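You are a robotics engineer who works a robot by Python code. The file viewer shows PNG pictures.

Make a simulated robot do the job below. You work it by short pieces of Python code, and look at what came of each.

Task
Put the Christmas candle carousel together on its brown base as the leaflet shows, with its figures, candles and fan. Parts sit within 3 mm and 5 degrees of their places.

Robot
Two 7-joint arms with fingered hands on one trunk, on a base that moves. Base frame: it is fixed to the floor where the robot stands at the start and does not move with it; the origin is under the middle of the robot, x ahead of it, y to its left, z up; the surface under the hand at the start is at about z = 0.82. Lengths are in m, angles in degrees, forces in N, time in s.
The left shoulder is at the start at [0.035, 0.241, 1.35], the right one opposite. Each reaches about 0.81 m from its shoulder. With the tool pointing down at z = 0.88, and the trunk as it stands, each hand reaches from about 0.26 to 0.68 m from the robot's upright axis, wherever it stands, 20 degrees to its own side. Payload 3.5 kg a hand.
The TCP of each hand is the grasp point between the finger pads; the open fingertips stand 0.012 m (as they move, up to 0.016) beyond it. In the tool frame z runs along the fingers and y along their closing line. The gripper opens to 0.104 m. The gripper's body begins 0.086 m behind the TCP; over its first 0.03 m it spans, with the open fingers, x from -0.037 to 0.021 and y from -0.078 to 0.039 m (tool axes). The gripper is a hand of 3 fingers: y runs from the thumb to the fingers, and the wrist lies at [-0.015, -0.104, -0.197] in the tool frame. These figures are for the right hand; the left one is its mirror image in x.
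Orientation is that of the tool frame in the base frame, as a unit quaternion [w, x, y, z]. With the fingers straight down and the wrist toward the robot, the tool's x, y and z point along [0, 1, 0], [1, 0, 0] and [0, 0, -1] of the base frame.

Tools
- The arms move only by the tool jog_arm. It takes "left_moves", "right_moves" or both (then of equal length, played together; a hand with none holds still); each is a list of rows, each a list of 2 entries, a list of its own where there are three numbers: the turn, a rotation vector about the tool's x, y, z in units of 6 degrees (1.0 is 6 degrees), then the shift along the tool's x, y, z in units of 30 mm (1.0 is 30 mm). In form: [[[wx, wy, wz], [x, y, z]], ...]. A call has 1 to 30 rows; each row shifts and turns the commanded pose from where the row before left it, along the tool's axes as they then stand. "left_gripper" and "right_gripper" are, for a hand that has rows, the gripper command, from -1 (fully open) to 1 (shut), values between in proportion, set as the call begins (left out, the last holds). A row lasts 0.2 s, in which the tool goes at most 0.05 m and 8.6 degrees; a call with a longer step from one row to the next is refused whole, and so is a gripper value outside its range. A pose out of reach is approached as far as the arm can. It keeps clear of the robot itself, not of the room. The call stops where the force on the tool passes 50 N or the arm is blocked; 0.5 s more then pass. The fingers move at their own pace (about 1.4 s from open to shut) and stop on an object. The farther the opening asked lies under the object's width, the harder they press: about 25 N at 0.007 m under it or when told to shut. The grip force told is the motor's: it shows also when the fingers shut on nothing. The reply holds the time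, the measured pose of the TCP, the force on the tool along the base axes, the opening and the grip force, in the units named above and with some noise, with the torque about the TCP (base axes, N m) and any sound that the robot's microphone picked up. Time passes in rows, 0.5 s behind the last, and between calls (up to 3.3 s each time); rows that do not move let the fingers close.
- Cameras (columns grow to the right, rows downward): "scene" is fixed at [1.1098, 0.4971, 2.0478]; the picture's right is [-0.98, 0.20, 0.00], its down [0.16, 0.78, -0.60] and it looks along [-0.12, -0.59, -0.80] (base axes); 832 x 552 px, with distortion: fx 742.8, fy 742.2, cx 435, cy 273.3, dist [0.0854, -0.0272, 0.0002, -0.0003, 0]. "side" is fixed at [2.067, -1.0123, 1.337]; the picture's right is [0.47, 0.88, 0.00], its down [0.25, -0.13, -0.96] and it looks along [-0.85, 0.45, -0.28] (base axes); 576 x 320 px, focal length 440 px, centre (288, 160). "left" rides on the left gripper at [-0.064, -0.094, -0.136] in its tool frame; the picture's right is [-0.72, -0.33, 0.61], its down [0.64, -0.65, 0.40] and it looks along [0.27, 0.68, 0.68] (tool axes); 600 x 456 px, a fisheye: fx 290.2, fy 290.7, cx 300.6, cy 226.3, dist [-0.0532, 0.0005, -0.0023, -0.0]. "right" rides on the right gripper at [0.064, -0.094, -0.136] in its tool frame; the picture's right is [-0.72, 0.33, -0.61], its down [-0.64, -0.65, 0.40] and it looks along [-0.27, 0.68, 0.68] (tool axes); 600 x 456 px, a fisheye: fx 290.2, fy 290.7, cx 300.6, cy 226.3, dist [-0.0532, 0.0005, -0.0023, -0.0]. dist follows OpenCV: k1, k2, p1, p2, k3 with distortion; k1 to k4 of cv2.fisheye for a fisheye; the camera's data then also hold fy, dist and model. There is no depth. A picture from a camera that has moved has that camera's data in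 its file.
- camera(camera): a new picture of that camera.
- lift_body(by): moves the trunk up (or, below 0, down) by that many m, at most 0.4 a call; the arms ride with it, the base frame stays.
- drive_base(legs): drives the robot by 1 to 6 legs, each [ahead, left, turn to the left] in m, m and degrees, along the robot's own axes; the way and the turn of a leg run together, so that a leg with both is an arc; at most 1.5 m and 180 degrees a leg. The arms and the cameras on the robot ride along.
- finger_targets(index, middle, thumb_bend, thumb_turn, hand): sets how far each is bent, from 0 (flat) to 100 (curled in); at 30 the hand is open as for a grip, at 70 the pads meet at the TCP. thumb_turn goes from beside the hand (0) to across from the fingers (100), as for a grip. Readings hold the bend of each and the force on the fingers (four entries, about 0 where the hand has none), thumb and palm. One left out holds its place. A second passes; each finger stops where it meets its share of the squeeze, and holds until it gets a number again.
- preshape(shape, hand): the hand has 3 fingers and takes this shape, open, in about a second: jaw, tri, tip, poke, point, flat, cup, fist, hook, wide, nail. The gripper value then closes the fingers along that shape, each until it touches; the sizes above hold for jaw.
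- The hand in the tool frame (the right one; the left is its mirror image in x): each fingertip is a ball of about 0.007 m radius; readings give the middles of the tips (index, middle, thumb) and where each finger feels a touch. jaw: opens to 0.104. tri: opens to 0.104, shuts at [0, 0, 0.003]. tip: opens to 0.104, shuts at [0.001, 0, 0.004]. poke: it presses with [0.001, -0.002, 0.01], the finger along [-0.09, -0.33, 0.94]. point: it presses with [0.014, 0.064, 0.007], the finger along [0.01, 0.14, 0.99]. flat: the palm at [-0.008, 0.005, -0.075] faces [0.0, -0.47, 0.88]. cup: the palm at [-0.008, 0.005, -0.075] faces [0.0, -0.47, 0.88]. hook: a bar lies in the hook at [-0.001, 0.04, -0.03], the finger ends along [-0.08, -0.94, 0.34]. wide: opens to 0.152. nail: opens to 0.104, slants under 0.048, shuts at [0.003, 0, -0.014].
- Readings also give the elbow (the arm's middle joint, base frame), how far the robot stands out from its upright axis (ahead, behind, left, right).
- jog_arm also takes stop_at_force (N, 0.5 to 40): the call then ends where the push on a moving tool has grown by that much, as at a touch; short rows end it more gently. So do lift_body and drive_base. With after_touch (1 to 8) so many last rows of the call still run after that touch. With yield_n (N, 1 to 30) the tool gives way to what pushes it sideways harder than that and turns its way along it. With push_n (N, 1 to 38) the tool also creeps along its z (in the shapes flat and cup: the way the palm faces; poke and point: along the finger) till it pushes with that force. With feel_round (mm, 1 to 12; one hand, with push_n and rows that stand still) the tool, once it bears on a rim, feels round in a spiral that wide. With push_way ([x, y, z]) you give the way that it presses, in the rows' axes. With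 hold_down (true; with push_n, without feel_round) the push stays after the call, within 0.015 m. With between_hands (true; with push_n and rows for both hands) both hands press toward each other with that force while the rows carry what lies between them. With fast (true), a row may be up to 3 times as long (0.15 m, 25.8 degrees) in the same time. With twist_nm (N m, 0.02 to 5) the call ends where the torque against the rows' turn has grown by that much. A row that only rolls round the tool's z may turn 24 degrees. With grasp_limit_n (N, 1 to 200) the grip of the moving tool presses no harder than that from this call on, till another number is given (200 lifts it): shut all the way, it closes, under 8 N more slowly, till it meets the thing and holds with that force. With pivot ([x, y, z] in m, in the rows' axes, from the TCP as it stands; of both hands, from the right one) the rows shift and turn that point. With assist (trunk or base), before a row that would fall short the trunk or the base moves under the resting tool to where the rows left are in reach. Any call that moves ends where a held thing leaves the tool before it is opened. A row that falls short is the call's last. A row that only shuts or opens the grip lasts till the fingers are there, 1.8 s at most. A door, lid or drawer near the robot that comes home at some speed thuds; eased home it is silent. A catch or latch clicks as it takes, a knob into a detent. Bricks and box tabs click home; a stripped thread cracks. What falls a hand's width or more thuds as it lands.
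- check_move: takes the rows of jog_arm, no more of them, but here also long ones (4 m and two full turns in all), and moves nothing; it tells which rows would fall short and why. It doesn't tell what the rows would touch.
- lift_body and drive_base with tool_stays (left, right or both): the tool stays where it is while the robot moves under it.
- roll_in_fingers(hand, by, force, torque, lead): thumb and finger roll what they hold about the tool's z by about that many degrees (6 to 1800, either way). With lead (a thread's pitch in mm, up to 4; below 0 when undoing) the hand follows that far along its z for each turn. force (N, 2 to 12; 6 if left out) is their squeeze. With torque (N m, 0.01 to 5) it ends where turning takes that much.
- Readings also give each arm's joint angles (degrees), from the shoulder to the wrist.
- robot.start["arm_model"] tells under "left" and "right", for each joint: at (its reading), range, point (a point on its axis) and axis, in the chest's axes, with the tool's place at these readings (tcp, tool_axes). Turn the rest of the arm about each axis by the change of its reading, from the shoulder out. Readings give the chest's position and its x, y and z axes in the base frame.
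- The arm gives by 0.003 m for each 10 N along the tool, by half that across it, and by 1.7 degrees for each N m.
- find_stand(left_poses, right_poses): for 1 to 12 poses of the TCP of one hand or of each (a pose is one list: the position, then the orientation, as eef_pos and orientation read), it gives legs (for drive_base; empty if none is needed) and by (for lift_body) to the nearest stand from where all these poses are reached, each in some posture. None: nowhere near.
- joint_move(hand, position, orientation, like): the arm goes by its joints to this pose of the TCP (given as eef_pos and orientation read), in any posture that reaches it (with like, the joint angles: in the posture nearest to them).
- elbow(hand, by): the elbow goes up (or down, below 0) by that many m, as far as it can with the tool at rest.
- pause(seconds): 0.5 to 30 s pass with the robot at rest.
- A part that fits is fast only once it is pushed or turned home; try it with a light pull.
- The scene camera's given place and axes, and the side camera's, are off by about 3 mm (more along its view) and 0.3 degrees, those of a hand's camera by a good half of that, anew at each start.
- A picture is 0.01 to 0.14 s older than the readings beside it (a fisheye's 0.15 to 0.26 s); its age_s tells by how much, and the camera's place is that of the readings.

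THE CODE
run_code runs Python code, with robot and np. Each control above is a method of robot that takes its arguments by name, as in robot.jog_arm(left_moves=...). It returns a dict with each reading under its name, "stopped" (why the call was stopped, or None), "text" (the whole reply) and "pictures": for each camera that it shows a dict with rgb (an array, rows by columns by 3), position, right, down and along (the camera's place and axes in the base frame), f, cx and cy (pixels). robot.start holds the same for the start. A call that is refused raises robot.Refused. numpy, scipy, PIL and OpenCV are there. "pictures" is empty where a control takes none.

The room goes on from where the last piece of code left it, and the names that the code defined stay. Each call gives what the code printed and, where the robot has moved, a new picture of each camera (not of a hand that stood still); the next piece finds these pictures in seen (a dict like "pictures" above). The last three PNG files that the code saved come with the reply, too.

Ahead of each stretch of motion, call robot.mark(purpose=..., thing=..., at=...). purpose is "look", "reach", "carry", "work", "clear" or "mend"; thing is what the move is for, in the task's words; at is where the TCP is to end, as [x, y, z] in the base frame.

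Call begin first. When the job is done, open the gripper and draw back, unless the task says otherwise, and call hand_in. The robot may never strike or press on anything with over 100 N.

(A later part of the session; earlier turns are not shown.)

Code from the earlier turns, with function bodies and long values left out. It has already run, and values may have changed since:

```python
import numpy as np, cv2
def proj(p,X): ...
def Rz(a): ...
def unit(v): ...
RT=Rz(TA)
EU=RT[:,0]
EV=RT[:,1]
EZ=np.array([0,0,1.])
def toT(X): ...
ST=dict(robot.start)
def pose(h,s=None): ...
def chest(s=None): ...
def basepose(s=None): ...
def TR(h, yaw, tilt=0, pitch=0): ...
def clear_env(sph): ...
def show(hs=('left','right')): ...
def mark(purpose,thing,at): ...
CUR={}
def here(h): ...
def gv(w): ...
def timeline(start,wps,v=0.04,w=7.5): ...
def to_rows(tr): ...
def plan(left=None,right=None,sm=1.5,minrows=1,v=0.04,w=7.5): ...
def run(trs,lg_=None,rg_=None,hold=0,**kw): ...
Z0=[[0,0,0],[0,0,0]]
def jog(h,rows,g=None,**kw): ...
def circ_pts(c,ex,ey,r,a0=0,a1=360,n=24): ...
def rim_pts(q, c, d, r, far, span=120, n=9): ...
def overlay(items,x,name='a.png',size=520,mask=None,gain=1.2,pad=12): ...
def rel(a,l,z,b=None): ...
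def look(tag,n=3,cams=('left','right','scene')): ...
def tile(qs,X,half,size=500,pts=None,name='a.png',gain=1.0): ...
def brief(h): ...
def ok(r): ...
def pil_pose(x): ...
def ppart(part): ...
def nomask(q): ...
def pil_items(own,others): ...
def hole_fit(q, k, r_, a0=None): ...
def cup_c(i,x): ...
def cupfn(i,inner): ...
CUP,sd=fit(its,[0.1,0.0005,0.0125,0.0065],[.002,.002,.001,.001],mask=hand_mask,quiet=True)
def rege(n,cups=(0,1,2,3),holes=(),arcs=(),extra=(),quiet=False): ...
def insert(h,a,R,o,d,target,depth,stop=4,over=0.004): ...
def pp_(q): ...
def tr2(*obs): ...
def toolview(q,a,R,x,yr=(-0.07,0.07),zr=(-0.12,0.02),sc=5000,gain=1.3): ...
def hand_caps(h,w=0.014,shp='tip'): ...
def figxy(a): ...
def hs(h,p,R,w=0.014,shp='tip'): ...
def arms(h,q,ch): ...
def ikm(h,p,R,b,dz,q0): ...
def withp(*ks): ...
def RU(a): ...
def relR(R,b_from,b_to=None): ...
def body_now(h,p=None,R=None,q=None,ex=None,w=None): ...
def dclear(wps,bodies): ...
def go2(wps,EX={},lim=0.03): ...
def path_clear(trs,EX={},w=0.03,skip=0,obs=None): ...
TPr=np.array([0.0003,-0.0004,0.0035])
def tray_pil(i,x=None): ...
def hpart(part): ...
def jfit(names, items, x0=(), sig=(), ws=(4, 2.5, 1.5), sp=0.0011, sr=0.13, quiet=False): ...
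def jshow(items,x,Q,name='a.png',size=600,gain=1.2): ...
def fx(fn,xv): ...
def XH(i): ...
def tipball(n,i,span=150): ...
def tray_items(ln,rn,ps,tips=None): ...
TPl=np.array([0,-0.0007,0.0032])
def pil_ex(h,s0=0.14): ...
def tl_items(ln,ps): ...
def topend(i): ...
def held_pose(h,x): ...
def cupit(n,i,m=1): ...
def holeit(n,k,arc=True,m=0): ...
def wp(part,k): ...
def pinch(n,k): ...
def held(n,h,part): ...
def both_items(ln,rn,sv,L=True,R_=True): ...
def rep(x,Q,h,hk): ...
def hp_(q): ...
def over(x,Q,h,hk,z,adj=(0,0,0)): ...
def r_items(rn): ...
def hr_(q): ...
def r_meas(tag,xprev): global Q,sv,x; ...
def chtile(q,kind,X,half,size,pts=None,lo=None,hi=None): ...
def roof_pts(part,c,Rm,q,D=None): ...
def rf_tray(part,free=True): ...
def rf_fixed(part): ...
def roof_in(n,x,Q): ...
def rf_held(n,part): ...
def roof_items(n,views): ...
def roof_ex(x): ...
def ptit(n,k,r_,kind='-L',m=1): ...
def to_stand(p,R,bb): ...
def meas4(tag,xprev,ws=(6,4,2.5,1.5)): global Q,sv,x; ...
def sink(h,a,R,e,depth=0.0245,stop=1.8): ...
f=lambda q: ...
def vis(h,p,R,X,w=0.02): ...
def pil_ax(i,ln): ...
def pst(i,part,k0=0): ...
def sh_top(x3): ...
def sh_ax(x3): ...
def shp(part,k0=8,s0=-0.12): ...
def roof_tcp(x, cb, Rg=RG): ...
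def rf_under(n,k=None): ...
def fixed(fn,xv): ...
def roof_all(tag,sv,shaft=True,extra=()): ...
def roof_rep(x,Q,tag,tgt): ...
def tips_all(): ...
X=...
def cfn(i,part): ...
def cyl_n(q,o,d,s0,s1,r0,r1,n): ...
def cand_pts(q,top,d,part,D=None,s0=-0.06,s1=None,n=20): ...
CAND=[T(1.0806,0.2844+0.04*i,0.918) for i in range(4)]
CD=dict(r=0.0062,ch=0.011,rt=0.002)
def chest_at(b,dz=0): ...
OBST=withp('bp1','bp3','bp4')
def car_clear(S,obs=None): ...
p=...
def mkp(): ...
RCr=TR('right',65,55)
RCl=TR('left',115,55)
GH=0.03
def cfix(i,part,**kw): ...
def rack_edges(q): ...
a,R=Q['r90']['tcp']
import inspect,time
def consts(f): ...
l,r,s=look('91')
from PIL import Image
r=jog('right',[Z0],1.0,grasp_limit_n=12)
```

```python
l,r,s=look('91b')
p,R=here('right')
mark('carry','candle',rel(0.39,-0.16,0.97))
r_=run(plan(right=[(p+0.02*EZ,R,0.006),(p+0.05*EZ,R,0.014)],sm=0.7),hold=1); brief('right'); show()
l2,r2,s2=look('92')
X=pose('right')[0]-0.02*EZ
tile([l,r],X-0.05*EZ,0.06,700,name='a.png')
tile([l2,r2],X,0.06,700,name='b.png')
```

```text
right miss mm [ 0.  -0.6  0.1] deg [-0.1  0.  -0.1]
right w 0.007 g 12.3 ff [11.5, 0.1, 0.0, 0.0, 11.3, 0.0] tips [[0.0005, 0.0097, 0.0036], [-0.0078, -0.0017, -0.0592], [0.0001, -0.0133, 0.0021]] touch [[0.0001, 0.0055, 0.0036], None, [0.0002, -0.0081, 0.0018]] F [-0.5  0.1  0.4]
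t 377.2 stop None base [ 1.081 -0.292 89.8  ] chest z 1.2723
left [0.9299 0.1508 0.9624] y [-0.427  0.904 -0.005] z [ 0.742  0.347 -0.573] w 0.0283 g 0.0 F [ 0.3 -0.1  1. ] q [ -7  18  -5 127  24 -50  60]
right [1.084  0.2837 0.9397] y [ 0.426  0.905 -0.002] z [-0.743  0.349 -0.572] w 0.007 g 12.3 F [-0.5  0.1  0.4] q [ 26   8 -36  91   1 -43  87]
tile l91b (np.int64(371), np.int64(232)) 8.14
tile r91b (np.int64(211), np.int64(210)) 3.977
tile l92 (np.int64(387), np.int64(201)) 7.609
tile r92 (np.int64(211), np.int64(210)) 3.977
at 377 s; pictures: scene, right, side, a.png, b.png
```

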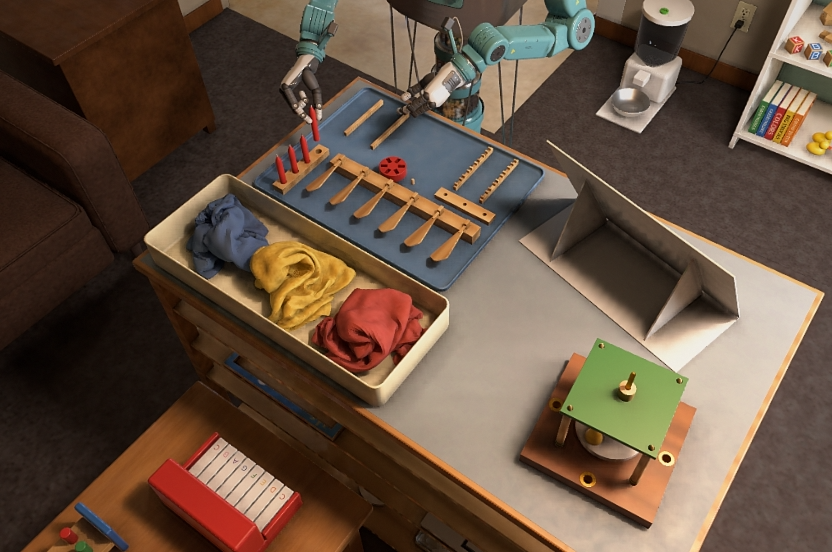

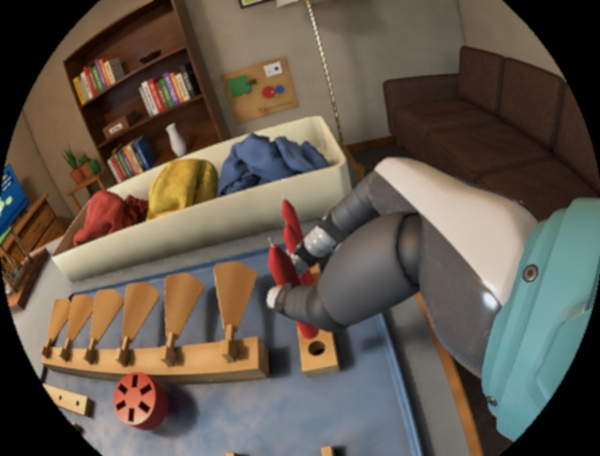

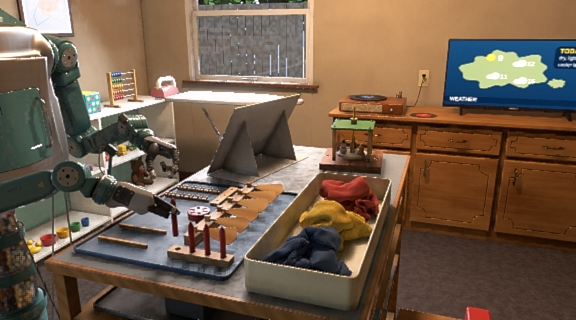

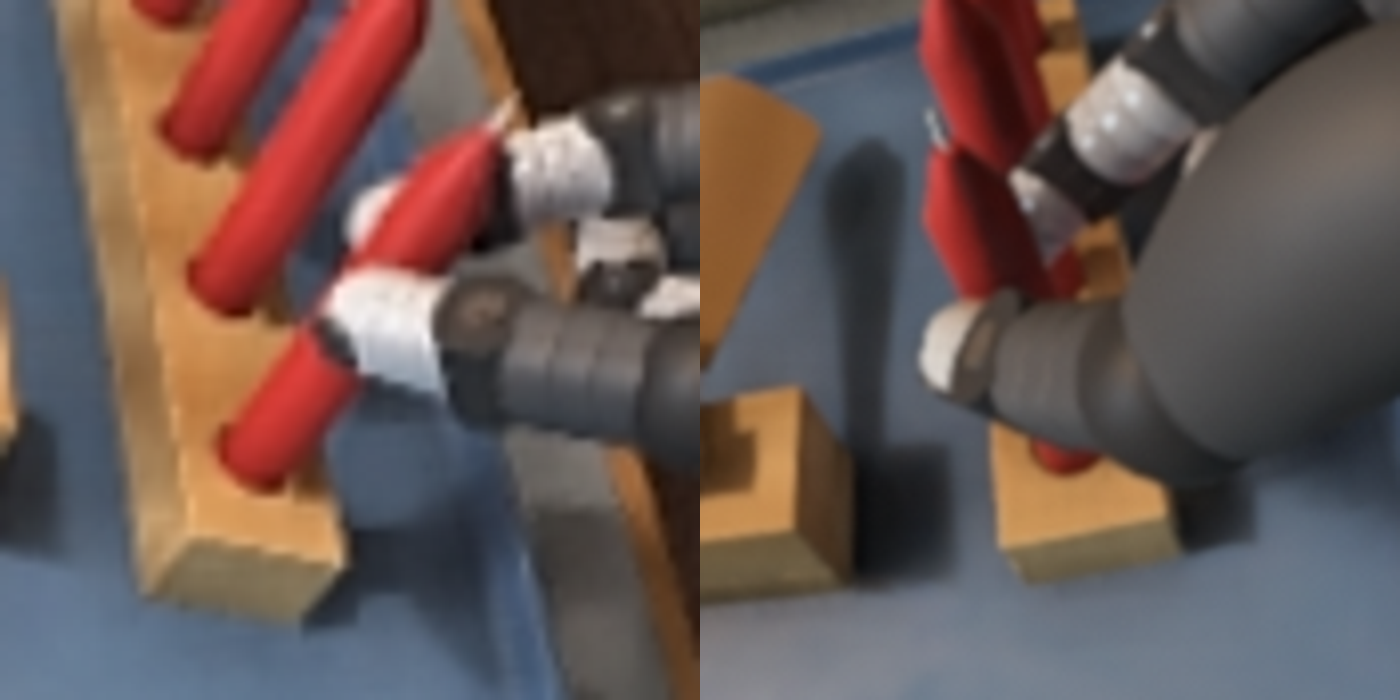

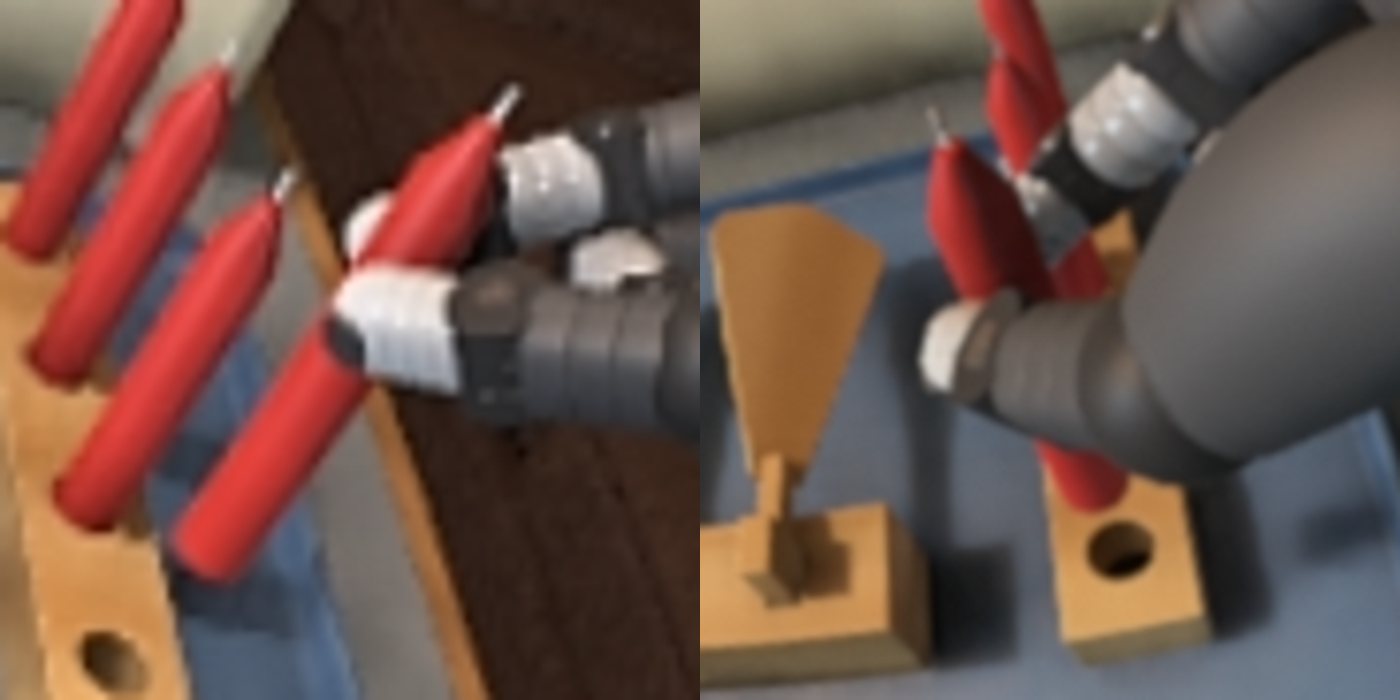

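```python
CDD={'right':RCr.T@EZ,'left':RCl.T@EZ}
CL=0.094
def cpose(h,x,L=None):
    d0=CDD[h]; e1=unit(np.array([0,1.,0])-d0[1]*d0); e2=np.cross(d0,e1); d=unit(d0+x[3]*e1+x[4]*e2); c=(TPr if h=='right' else TPl)+x[1]*e1+x[2]*e2
    return c+(GH+x[0])*d,d      # top, axis
def hc(n,h,part,k=0,iL=None,**kw):
    def fn(x,q,Q):
        a,R=Q[n]['tcp']; t,d=cpose(h,x[k:k+5]); t=a+R@t; d=R@d; L=CL if iL is None else x[iL]; o=t-L*d
        if part=='low': return cyl_n(q,t,d,-CL+kw.get('m',0.003),kw.get('s1',-0.05),CD['r'],CD['r'],16)
        if part=='up': return cyl_n(q,t,d,kw.get('s0',-0.024),-CD['ch']-0.002,CD['r'],CD['r'],8)
        if part=='end': return rim_pts(q,o+0.0002*d,d,CD['r']-0.0002,False,120,9)
        return cand_pts(q,t,d,part)
    return fn
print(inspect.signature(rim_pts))
def rack_hole(n,i): return (n,'-L',lambda x,q,Q:circ_pts(np.r_[CAND[i][:2],0.8416],EU,EV,0.0072,0,360,16),0)
items=[('l92','RG',hc('r92','right',p_,0,5),0) for p_ in('low','up','cone','tip','end')]+[('r92','RG',hc('r92','right',p_,0,5),1) for p_ in('low','up','cone','tip','end')]
items+=[('l92','RG',cfix(i,p_),0) for i in(1,2,3) for p_ in('body','cone')]+[(s2,'RG',hc('r92','right','low',0,5),0)]
x0=np.r_[np.zeros(5),0.094]
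x,Q=jfit(['l92','r92'],items,x0,[.002,.002,.002,.05,.05,.005],ws=(5,3,2,1.5))
jshow(items,x,Q,size=700)
```

```text
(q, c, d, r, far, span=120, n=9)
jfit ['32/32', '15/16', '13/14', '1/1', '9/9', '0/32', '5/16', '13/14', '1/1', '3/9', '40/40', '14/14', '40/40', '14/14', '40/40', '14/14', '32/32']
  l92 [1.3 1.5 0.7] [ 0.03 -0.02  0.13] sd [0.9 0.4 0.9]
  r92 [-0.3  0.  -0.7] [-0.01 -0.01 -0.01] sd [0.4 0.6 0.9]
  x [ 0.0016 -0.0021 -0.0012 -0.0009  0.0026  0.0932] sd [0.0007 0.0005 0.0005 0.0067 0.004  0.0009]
at 377 s; pictures: none, as the robot has not moved
```

View a.png

```text
The path a.png is not an absolute path, it should start with `/`. Maybe you meant /a.png?
```

```python
import os
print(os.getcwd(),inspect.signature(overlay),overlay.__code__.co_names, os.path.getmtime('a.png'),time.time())
jshow(items,x,Q,name='c.png',size=700)
print(os.listdir('.'))
```

```text
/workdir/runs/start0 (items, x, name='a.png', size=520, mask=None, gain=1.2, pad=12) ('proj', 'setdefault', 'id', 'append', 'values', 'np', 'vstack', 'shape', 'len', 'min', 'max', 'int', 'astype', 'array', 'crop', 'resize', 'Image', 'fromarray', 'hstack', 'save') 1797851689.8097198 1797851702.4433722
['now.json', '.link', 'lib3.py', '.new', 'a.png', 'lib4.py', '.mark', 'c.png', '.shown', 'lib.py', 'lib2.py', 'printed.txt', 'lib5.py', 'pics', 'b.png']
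at 377 s; pictures: none, as the robot has not moved
```

View /workdir/runs/start0/c.png

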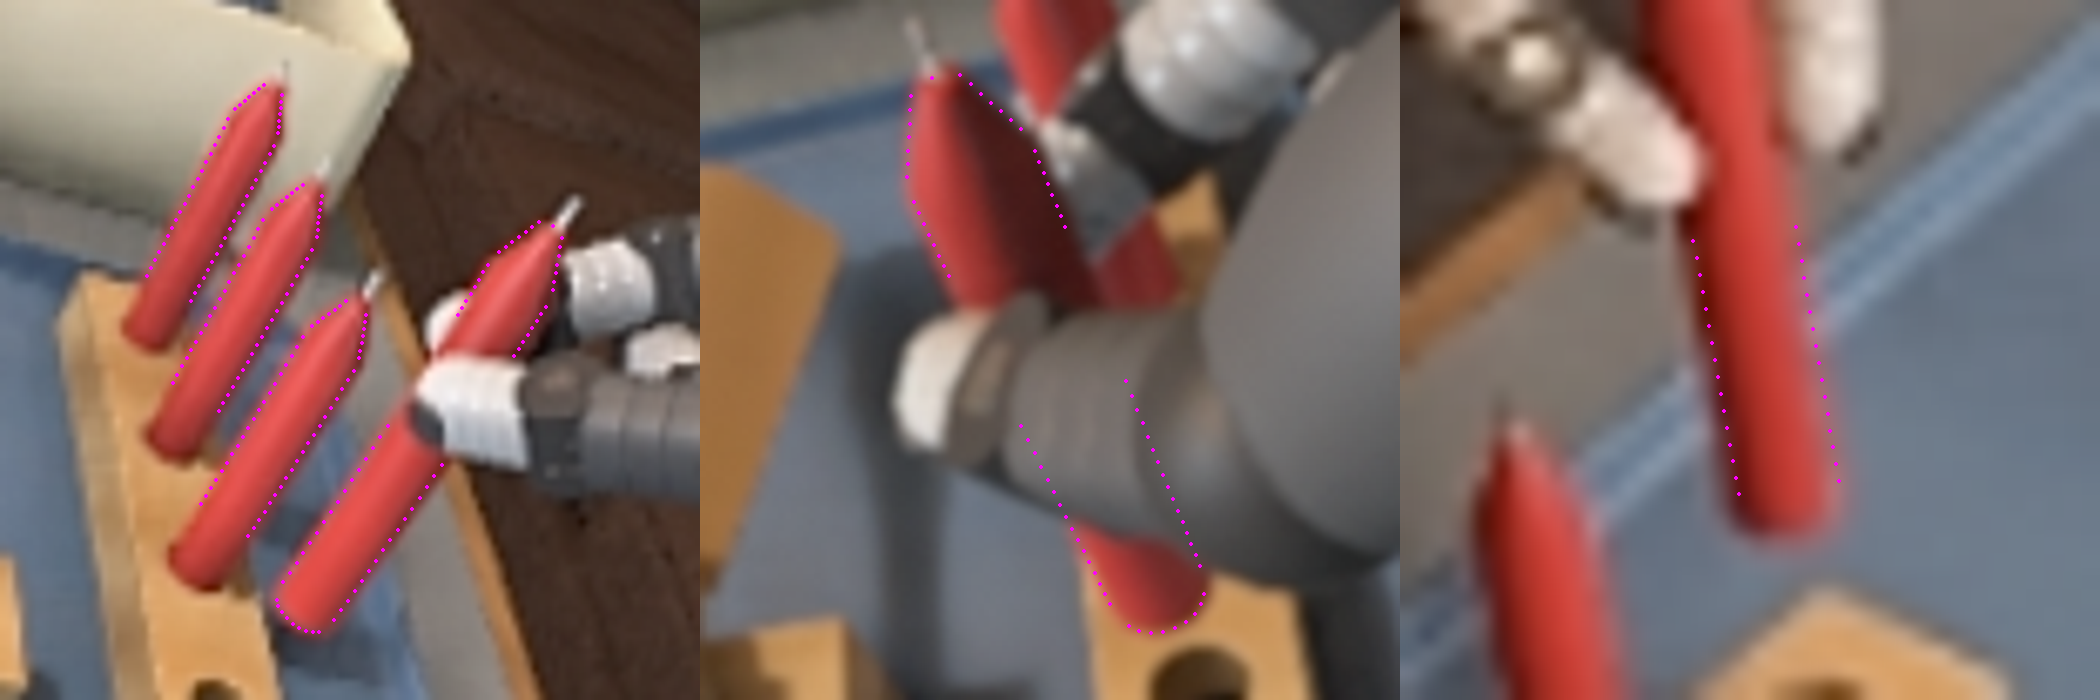

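```python
CL=0.0930; XC={'right':x[:5].copy()}
def cand_ex(h): 
    t,d=cpose(h,XC.get(h,np.zeros(5))); return [(t-s_*d,0.0065) for s_ in np.linspace(0,CL-0.006,7)]
p,R=here('right')
Rc=Rz(-5)@R; pc=rel(0.39,-0.16,0.975)
pl=CAND[1]-GH*EZ-RCl@TPl
pl0,Rl0=here('left')
pre=pl-0.045*RCl[:,2]
trs=plan(right=[(p+0.02*EZ+0.04*EU-0.05*EV,R),(pc,Rc)],left=[(pl0+0.3*(pre-pl0),RCl,0.015),(pre,RCl,0.03),(pl-0.012*RCl[:,2],RCl,0.014),(pl,RCl,0.007)])
print(len(trs['left']))
OB2={('c%d'%i):(toT(CAND[i])[:2],0.0062,0.924) for i in(2,3)}
path_clear(trs,{'right':cand_ex('right')},0.026,obs=OB2)
for h in trs: print(h,[toT(p_).round(3).tolist() for p_,_ in trs[h]])
```

```text
16
left ik 0.0000 margin 17 j4 [ 26  -6 -16  71   9 -31  58] table:132 table:131 table:128 table:125 table:122 table:118 table:112 table:105 c2:95 c2:67 c2:44 c2:31 c2:21 c2:14 c2:10 c2:9
right ik 0.0000 margin 5 j4 [-15  36 -17 139   1 -47  95] c2:49 c2:55 table:63 table:68 table:74 table:77 table:78 table:80 table:81 table:83 table:84 table:87 table:90 table:95 table:100 table:102
hands 0.129
left [[0.93, 0.151, 0.962], [0.933, 0.155, 0.961], [0.94, 0.165, 0.958], [0.948, 0.176, 0.955], [0.956, 0.187, 0.951], [0.966, 0.2, 0.948], [0.981, 0.22, 0.942], [0.997, 0.243, 0.935], [1.013, 0.265, 0.928], [1.029, 0.287, 0.922], [1.044, 0.306, 0.915], [1.055, 0.313, 0.908], [1.065, 0.318, 0.9], [1.072, 0.321, 0.895], [1.076, 0.323, 0.891], [1.078, 0.324, 0.89]]
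right [[1.084, 0.284, 0.94], [1.088, 0.279, 0.942], [1.098, 0.267, 0.947], [1.109, 0.253, 0.952], [1.12, 0.239, 0.958], [1.131, 0.225, 0.961], [1.143, 0.212, 0.963], [1.155, 0.198, 0.964], [1.167, 0.184, 0.966], [1.179, 0.17, 0.967], [1.191, 0.156, 0.969], [1.203, 0.142, 0.97], [1.215, 0.128, 0.972], [1.227, 0.115, 0.973], [1.238, 0.102, 0.974], [1.242, 0.097, 0.975]]
at 377 s; pictures: none, as the robot has not moved
```

```python
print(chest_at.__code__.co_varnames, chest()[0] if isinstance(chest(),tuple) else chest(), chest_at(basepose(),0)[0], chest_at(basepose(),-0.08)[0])
for bq in [(-0.275,0.535,0),(-0.30,0.535,0),(-0.33,0.535,0)]:
  for dz in (0,-0.08):
    o=[]
    for h,i,yaws in(('left',1,(15,25,35)),('right',3,(-25,-30,-35))):
        for yw in yaws:
            Rr=TR(h,yw,55); res=[]
            for zz in (0.075,0.048):
                pp=cup_c(i,CUP)+zz*EZ-Rr@TPr
                q,e,m,j=ikm(h,pp,Rr,bq,dz,ST[h+'_joint angles']); res.append((m,j,e))
            S_=np.vstack([hs(h,pp,Rr,0.028),arms(h,q,chest_at(bq,dz))]); c=car_clear(S_); c.update(clear_env([(x_[:3],x_[3]) for x_ in S_])); k=min(c,key=c.get)
            o.append('%s%d m%d j%d e%.3f %s:%d'%(h[0],yw,*min(res),k,c[k]*1000))
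    print(bq,dz,' | '.join(o))
```

```text
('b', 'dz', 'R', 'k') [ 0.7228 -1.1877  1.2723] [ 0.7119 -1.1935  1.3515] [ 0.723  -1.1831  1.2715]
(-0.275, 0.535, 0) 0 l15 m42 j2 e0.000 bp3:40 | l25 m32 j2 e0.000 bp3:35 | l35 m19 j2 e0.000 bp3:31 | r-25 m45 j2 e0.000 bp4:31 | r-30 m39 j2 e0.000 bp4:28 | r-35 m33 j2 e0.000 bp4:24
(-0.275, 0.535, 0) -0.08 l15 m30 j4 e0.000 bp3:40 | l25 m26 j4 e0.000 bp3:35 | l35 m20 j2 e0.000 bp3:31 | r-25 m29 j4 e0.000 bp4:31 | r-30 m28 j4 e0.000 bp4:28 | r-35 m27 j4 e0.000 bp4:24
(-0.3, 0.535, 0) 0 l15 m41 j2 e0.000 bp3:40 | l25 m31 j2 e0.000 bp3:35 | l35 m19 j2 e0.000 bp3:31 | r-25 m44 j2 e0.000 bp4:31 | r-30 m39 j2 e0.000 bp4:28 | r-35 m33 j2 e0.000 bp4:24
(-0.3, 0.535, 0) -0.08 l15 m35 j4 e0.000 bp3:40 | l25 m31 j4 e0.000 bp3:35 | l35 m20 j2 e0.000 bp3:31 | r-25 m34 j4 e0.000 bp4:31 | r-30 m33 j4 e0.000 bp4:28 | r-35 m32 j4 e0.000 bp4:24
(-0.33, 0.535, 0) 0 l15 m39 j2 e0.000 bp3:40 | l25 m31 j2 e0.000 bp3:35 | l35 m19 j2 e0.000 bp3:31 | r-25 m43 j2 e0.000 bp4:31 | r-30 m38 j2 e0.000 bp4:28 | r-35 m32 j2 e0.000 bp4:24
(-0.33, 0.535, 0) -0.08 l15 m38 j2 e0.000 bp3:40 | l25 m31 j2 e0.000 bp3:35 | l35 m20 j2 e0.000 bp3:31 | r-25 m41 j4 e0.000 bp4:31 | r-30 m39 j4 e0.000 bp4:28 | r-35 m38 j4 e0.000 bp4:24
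at 377 s; pictures: none, as the robot has not moved
```

```python
pc=rel(0.405,-0.18,0.958)
trs=plan(right=[(p+0.012*EZ+0.04*EU-0.05*EV,R),(pc,Rc)],left=[(pl0+0.3*(pre-pl0),RCl,0.015),(pre,RCl,0.03),(pl-0.012*RCl[:,2],RCl,0.014),(pl,RCl,0.007)])
mark('reach','candle',pl)
r_=run(trs,lg_=gv(0.0255),hold=2); ok(r_); show(); brief('left'); brief('right')
l,r,s=look('93')
items=[(n,'RG',cfix(i,p_),m) for n,m in(('l93',1),('r93',1)) for i in(1,2,3) for p_ in('body','cone')]
items+=[('r93','col',tipball('l93',i),0) for i in(0,2)]
x,Q=jfit(['l93','r93'],items[:12],ws=(4,2.5,1.5))
a,R=Q['l93']['tcp']; print('pinch-target',((a+R@TPl-(CAND[1]-GH*EZ))@RT*1000).round(1))
jshow(items,x,Q,size=700)
tile([l,r,s],CAND[1]-GH*EZ,0.05,600,name='b.png')
```

```text
left miss mm [-0.5 -0.6  1.3] deg [ 0.3  0.1 -0.4]
right miss mm [ 0.4  1.1 -0.1] deg [-0.3 -0.3  0.6]
t 380.8 stop None base [ 1.081 -0.292 89.8  ] chest z 1.2729
left [1.0774 0.3233 0.8911] y [-0.417  0.909  0.006] z [ 0.744  0.345 -0.573] w 0.026 g 0.0 F [-0.3 -0.6  0.2] q [ 30   3 -30  71   5 -30  77]
right [1.2624 0.1134 0.9579] y [ 0.495  0.869 -0.003] z [-0.71   0.402 -0.578] w 0.007 g 12.2 F [ 0.2 -0.4 -0.4] q [-13  41 -16 133   4 -41  98]
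left w 0.026 g 0.0 ff [0.0, 0.0, 0.0, 0.0, 0.0, 0.0] tips [[-0.0018, 0.0202, 0.0036], [0.0091, -0.0041, -0.0477], [0.0001, -0.0209, 0.0027]] touch None F [-0.2  0.3 -0. ]
right w 0.007 g 12.2 ff [11.4, 0.0, 0.0, 0.0, 11.3, 0.0] tips [[0.0005, 0.0097, 0.0036], [-0.0078, -0.0017, -0.0592], [0.0001, -0.0133, 0.0021]] touch [[-0.0004, 0.0052, 0.0038], None, [-0.0007, -0.0079, 0.0011]] F [ 0.  -0.1 -0.4]
jfit ['10/40', '5/14', '9/40', '5/14', '17/40', '12/14', '23/40', '14/14', '39/40', '14/14', '39/40', '13/14']
  l93 [ 1.6  3.9 -0. ] [ 0.15 -0.08  0.02] sd [0.7 0.4 1.1]
  r93 [ 0.7  1.  -0. ] [-0.04  0.03  0.06] sd [0.5 1.  1.1]
pinch-target [1.2 3.  1.4]
tile l93 (np.int64(239), np.int64(211)) 3.947
tile r93 (np.int64(131), np.int64(203)) 9.375
tile s93 (np.int64(282), np.int64(123)) 13.636
at 381 s; pictures: scene, right, left, side, a.png, b.png
```

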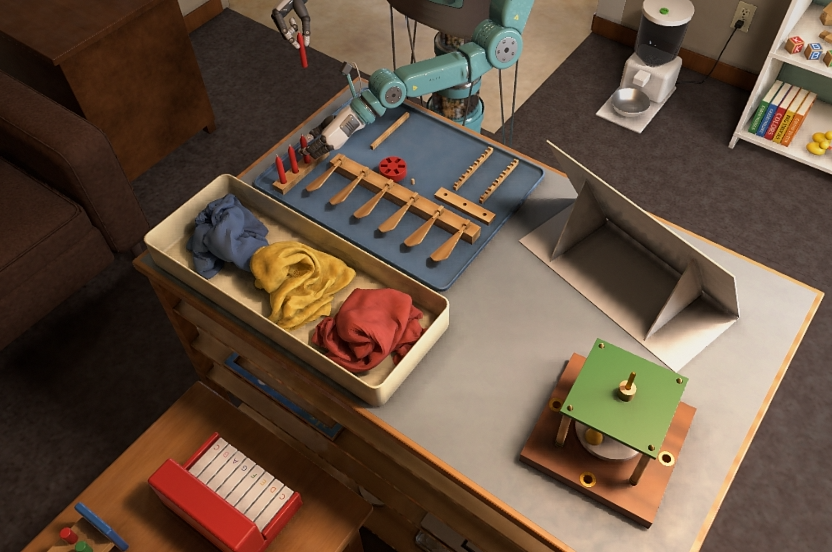

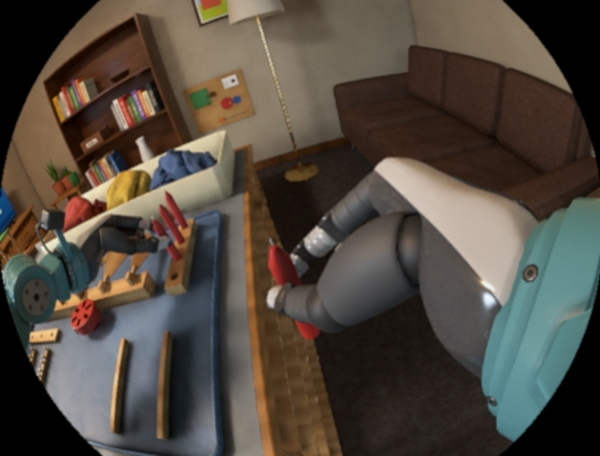

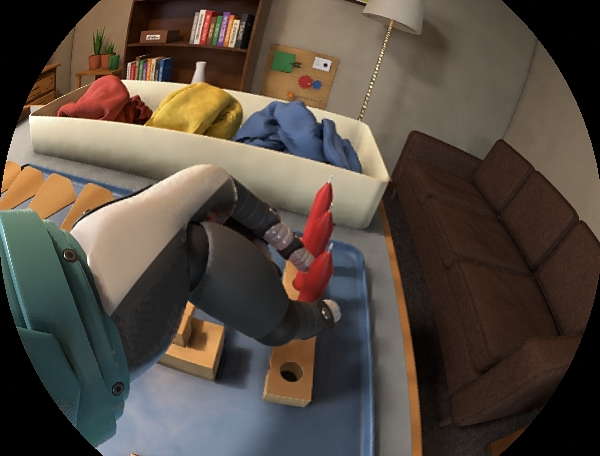

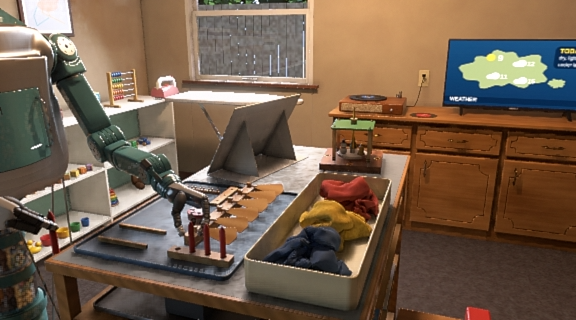

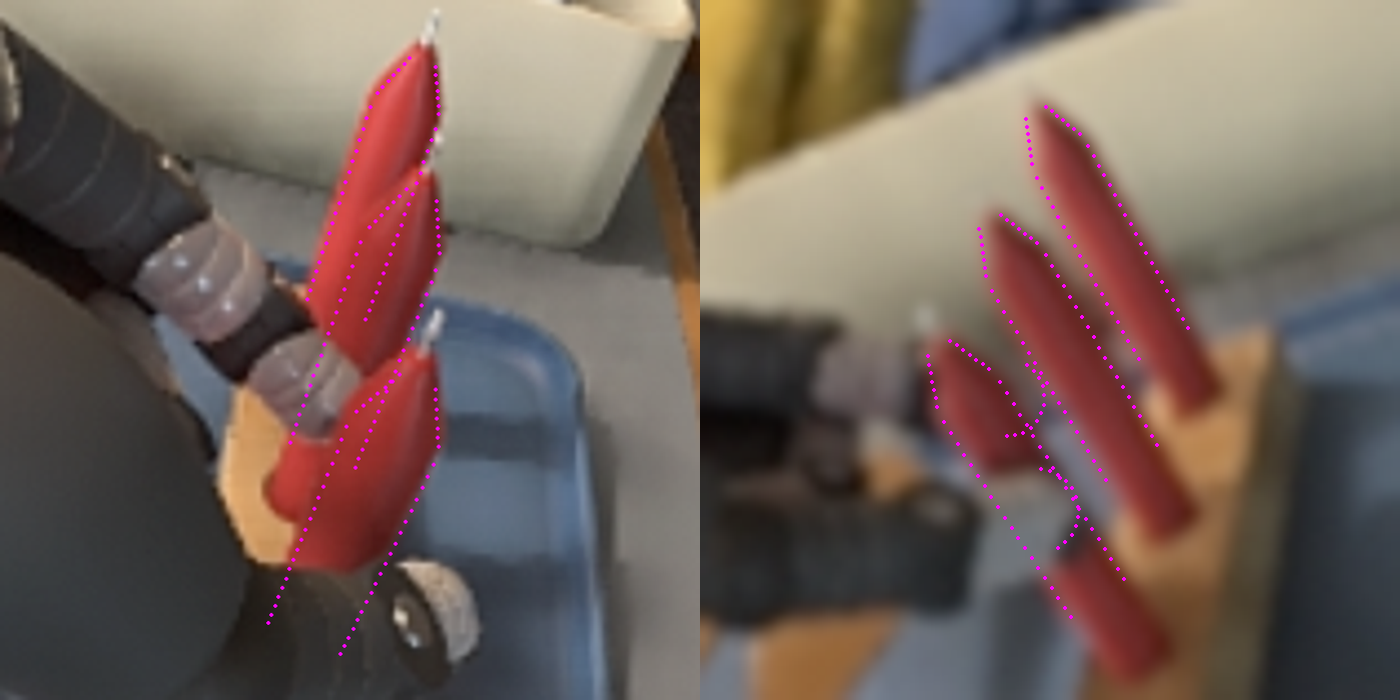

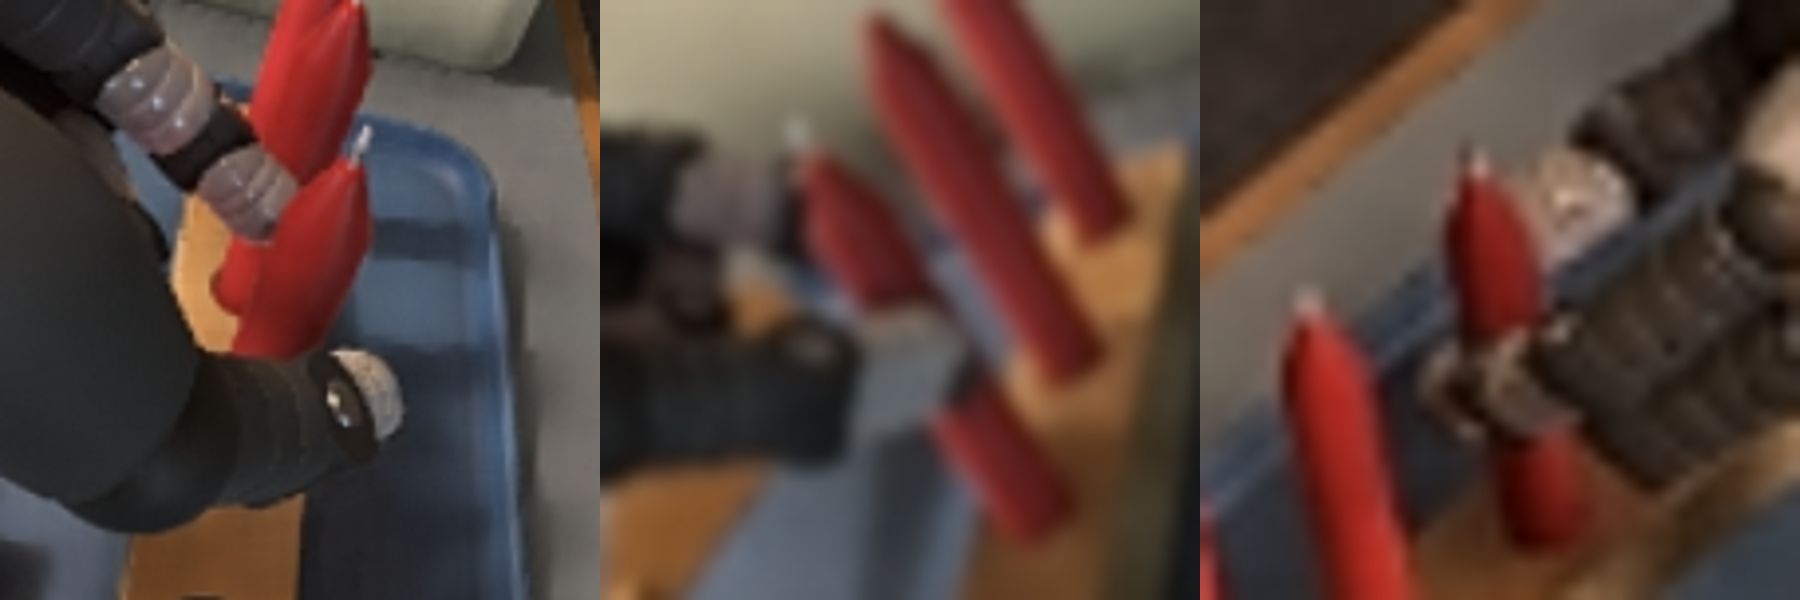

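```python
def wick(i,L0=0.001,L1=0.005): 
    return lambda x,q,Q:cyl_n(q,CAND[i],EZ,L0,L1,0.0009,0.0009,4)
def side(fn,which):
    def g(x,q,Q):
        P,N,Tn=fn(x,q,Q); n=len(P)//2; uv=proj(q,P); first=uv[:n,0].mean()>uv[n:,0].mean()
        sl=slice(0,n) if first==(which=='R') else slice(n,None); return P[sl],N[sl],Tn[sl]
    return g
# first find the rack hole radius/z from l92,r92
it0=[rack_hole('l92',0),rack_hole('r92',0)]
def rh(n,i,k=0): return (n,'-L',lambda x,q,Q:circ_pts(np.r_[CAND[i][:2],x[k]],EU,EV,x[k+1],0,360,16),0)
items=[('l92','RG',hc('r92','right',p_,2),0) for p_ in('low','up','cone','tip','end')]+[('r92','RG',hc('r92','right',p_,2),0) for p_ in('cone','tip','end')]
items+=[('l92','RG',cfix(i,p_),0) for i in(1,2,3) for p_ in('body','cone')]+[rh('l92',0),rh('r92',0)]
items+=[('r93','RG',cfix(i,p_),1) for i in(2,3) for p_ in('body','cone')]+[('r93','RG',cfix(1,'cone'),0),rh('r93',0),rh('l93',0)]
items+=[('l93','RG',side(cfix(i,'cone'),'R'),0) for i in(1,2,3)]+[('l93','RG',side(cfix(i,'body',s0=s0_),'R'),0) for i,s0_ in((1,-0.035),(2,-0.035))]+[('l93','RG',side(cfix(3,p_,s0=-0.045),'L'),0) for p_ in('body','cone')]+[('l93','RG',cfix(i,'tip'),0,2) for i in(1,2,3)]
x,Q=jfit(['l92','r92','l93','r93'],items,np.r_[0.8416,0.007,XC['right']],[.001,.0005,.002,.002,.002,.05,.05],ws=(5,3,2,1.5))
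a,R=Q['l93']['tcp']; print('pinch-target',((a+R@TPl-(CAND[1]-GH*EZ))@RT*1000).round(1), 'tool',((a+R@TPl-(CAND[1]-GH*EZ))@R*1000).round(1))
jshow([it for it in items if it[0] in('l93','r93')]+[('r93','col',tipball('l93',i),0) for i in(0,2)],x,Q,size=800)
Image.open('a.png').save('b.png')
```

```text
jfit ['32/32', '15/16', '13/14', '1/1', '9/9', '13/14', '1/1', '9/9', '40/40', '14/14', '40/40', '14/14', '40/40', '14/14', '16/16', '16/16', '39/40', '14/14', '39/40', '14/14', '13/14', '13/16', '6/16', '5/7', '5/7', '6/7', '20/20', '11/20', '5/20', '7/7', '1/1', '1/1', '0/1']
  l92 [1.1 1.5 0.2] [0.07 0.03 0.16] sd [0.8 0.4 0.8]
  r92 [ 0.5 -0.2 -1.1] [-0.01  0.01 -0.02] sd [0.4 0.4 0.8]
  l93 [ 1.3  1.9 -2. ] [ 0.37 -0.09  0.22] sd [0.4 0.2 0.4]
  r93 [0.9 1.  0.3] [-0.02  0.08  0.07] sd [0.6 0.9 0.8]
  x [ 0.8423  0.0072  0.0008 -0.0014 -0.0005  0.006   0.0006] sd [0.0006 0.0001 0.0007 0.0004 0.0004 0.0044 0.0032]
pinch-target [ 0.8  1.1 -0.5] tool [-0.3  0.6  1.3]
at 381 s; pictures: a.png, b.png
```

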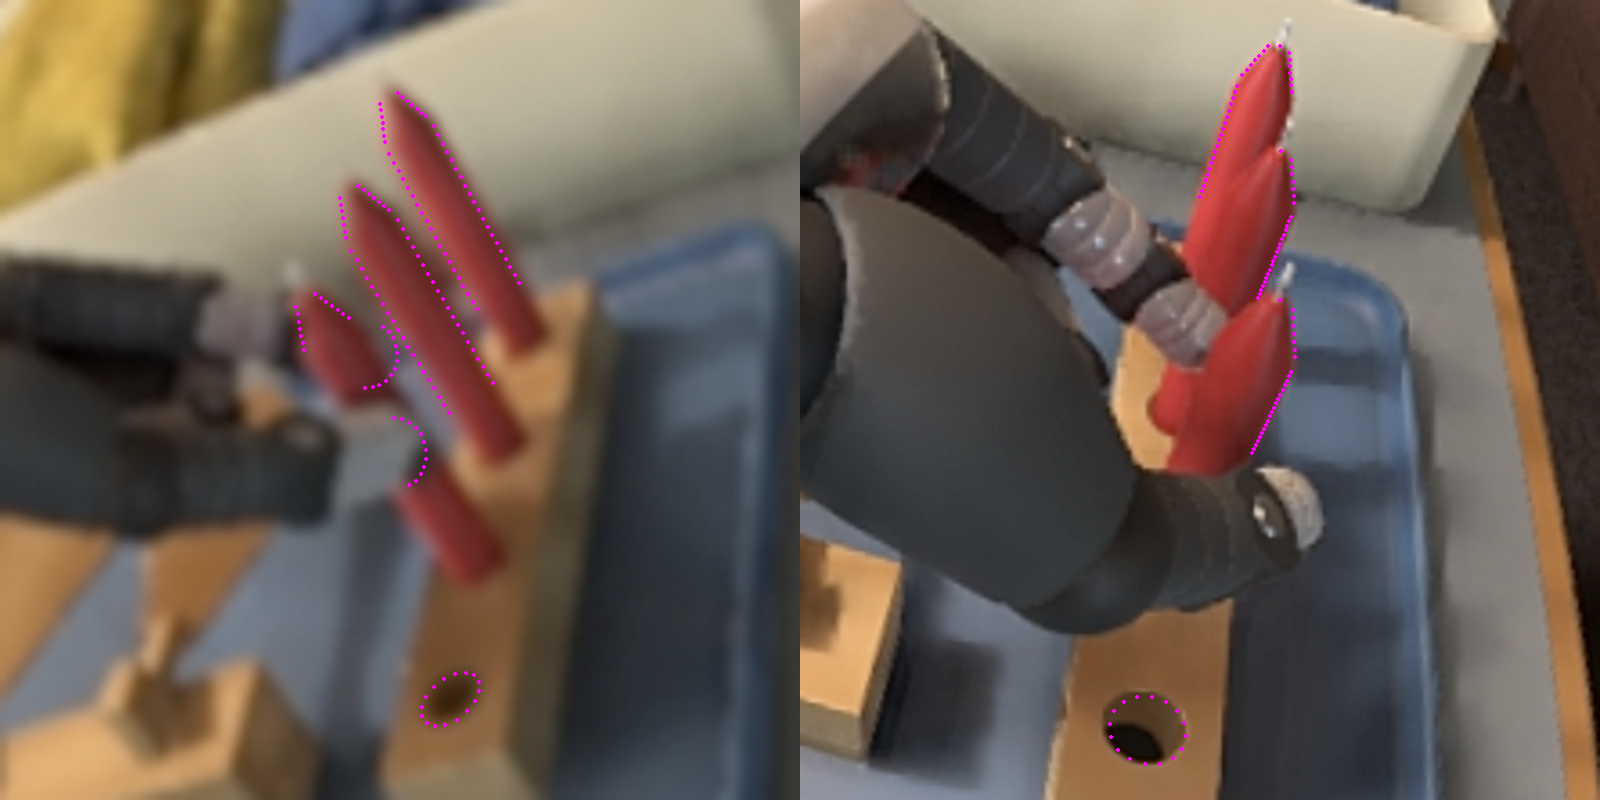

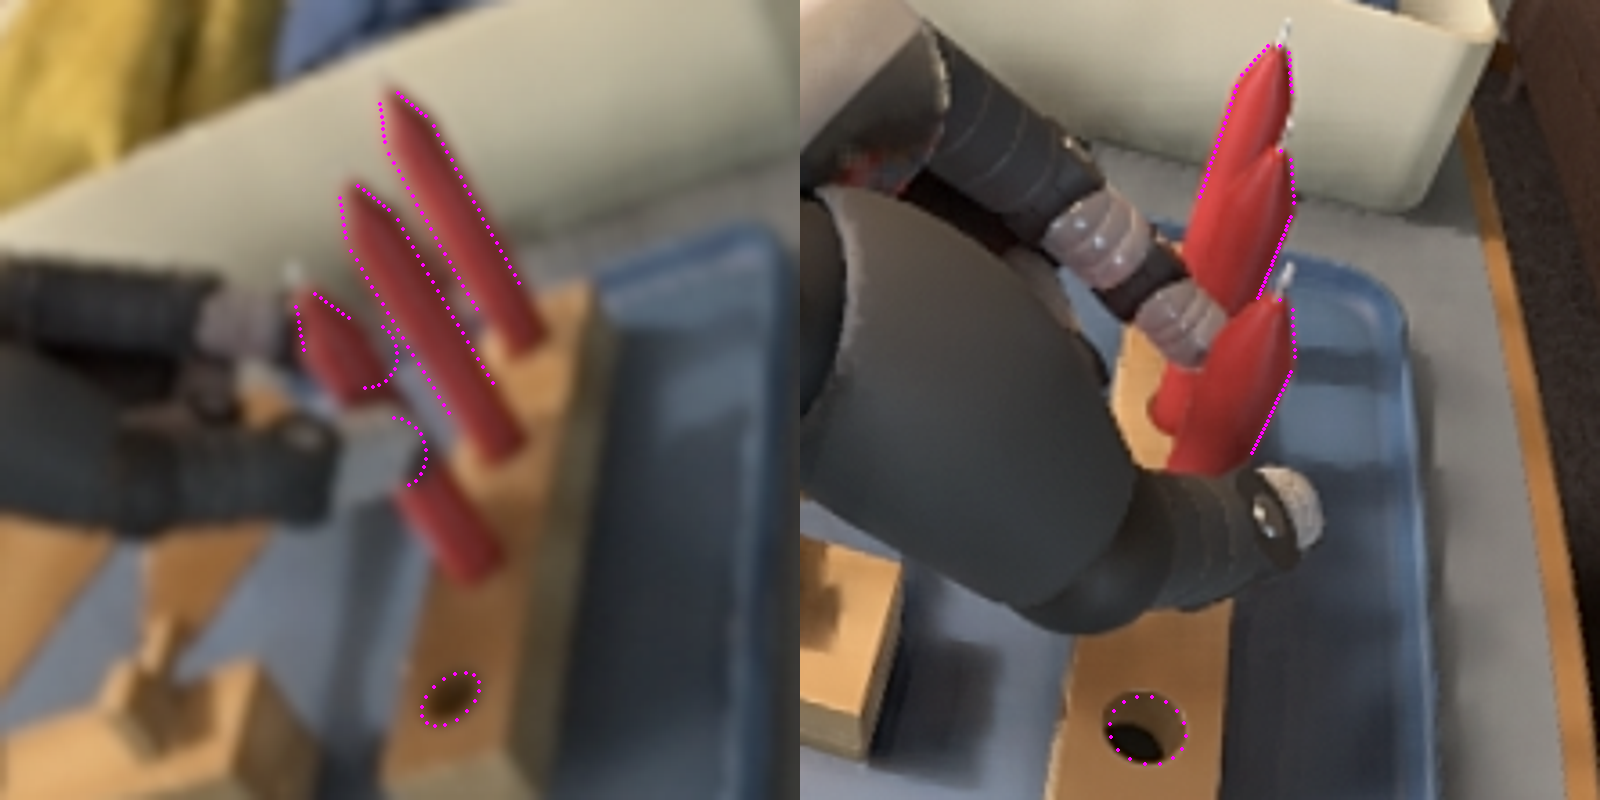

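```python
XC['right']=x[2:7].copy(); RH=(0.8423,0.0072)
r_=jog('left',[Z0],1.0,grasp_limit_n=12); brief('left')
assert ST['left_gripper_width']>0.005
p,R=here('left')
mark('carry','candle',rel(0.40,0.18,0.958))
r_=run(plan(left=[(p+0.02*EZ,R,0.006),(p+0.05*EZ,R,0.014)],sm=0.7),hold=1); brief('left'); show()
l,r,s=look('94')
def rh(n,i): return (n,'-L',lambda x,q,Q:circ_pts(np.r_[CAND[i][:2],RH[0]],EU,EV,RH[1],0,360,16),0)
items=[('r94','RG',hc('l94','left',p_),0) for p_ in('low','up','cone','tip','end')]+[('l94','RG',hc('l94','left',p_),0) for p_ in('cone','tip','end')]
items+=[('r94','RG',cfix(i,p_),0) for i in(2,3) for p_ in('body','cone')]+[rh(n,i) for n in('l94','r94') for i in(0,1)]+[(s,'RG',hc('l94','left','low'),0)]
x,Q=jfit(['l94','r94'],items,np.zeros(5),[.002,.002,.002,.05,.05],ws=(5,3,2,1.5))
jshow(items,x,Q,size=650,name='d.png')
```

```text
left w 0.011 g 11.8 ff [9.8, 0.0, 0.0, 0.0, 10.1, 0.0] tips [[-0.0011, 0.0112, 0.0042], [0.0085, -0.0029, -0.0515], [-0.0006, -0.0132, 0.0017]] touch [[-0.0003, 0.0058, 0.0035], None, [0.0, -0.0068, 0.002]] F [-0.  -0.  -0.1]
left miss mm [ 0.9  0.7 -0.2] deg [-0.2 -0.   0.1]
left w 0.011 g 12.0 ff [9.8, 0.0, 0.0, 0.0, 10.0, 0.0] tips [[-0.0011, 0.0112, 0.0042], [0.0086, -0.0032, -0.0592], [-0.0006, -0.0132, 0.0017]] touch [[0.0002, 0.0068, 0.0031], None, [0.001, -0.0069, 0.0022]] F [ 1.1 -0.   0. ]
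t 384.3 stop None base [ 1.081 -0.292 89.8  ] chest z 1.2726
left [1.0781 0.324  0.9406] y [-0.418  0.909  0.003] z [ 0.744  0.344 -0.573] w 0.011 g 12.0 F [ 1.1 -0.   0. ] q [ 32   5 -32  81   6 -39  80]
right [1.2624 0.1134 0.9577] y [ 0.495  0.869 -0.003] z [-0.71   0.402 -0.578] w 0.007 g 12.2 F [ 0.2  0.2 -0.2] q [-13  41 -16 133   4 -41  98]
jfit ['32/32', '15/16', '12/14', '1/1', '9/9', '12/14', '0/1', '9/9', '40/40', '14/14', '40/40', '14/14', '11/16', '13/16', '14/16', '14/16', '32/32']
  l94 [ 0.5  0.6 -1.6] [ 0.02 -0.   -0.  ] sd [0.4 0.3 0.7]
  r94 [0.6 1.4 0.1] [-0.02  0.1   0.12] sd [0.5 0.9 0.7]
  x [-0.001  -0.0002  0.0015 -0.0159 -0.0036] sd [0.0008 0.0004 0.0003 0.0057 0.0039]
at 384 s; pictures: scene, left, side, d.png
```

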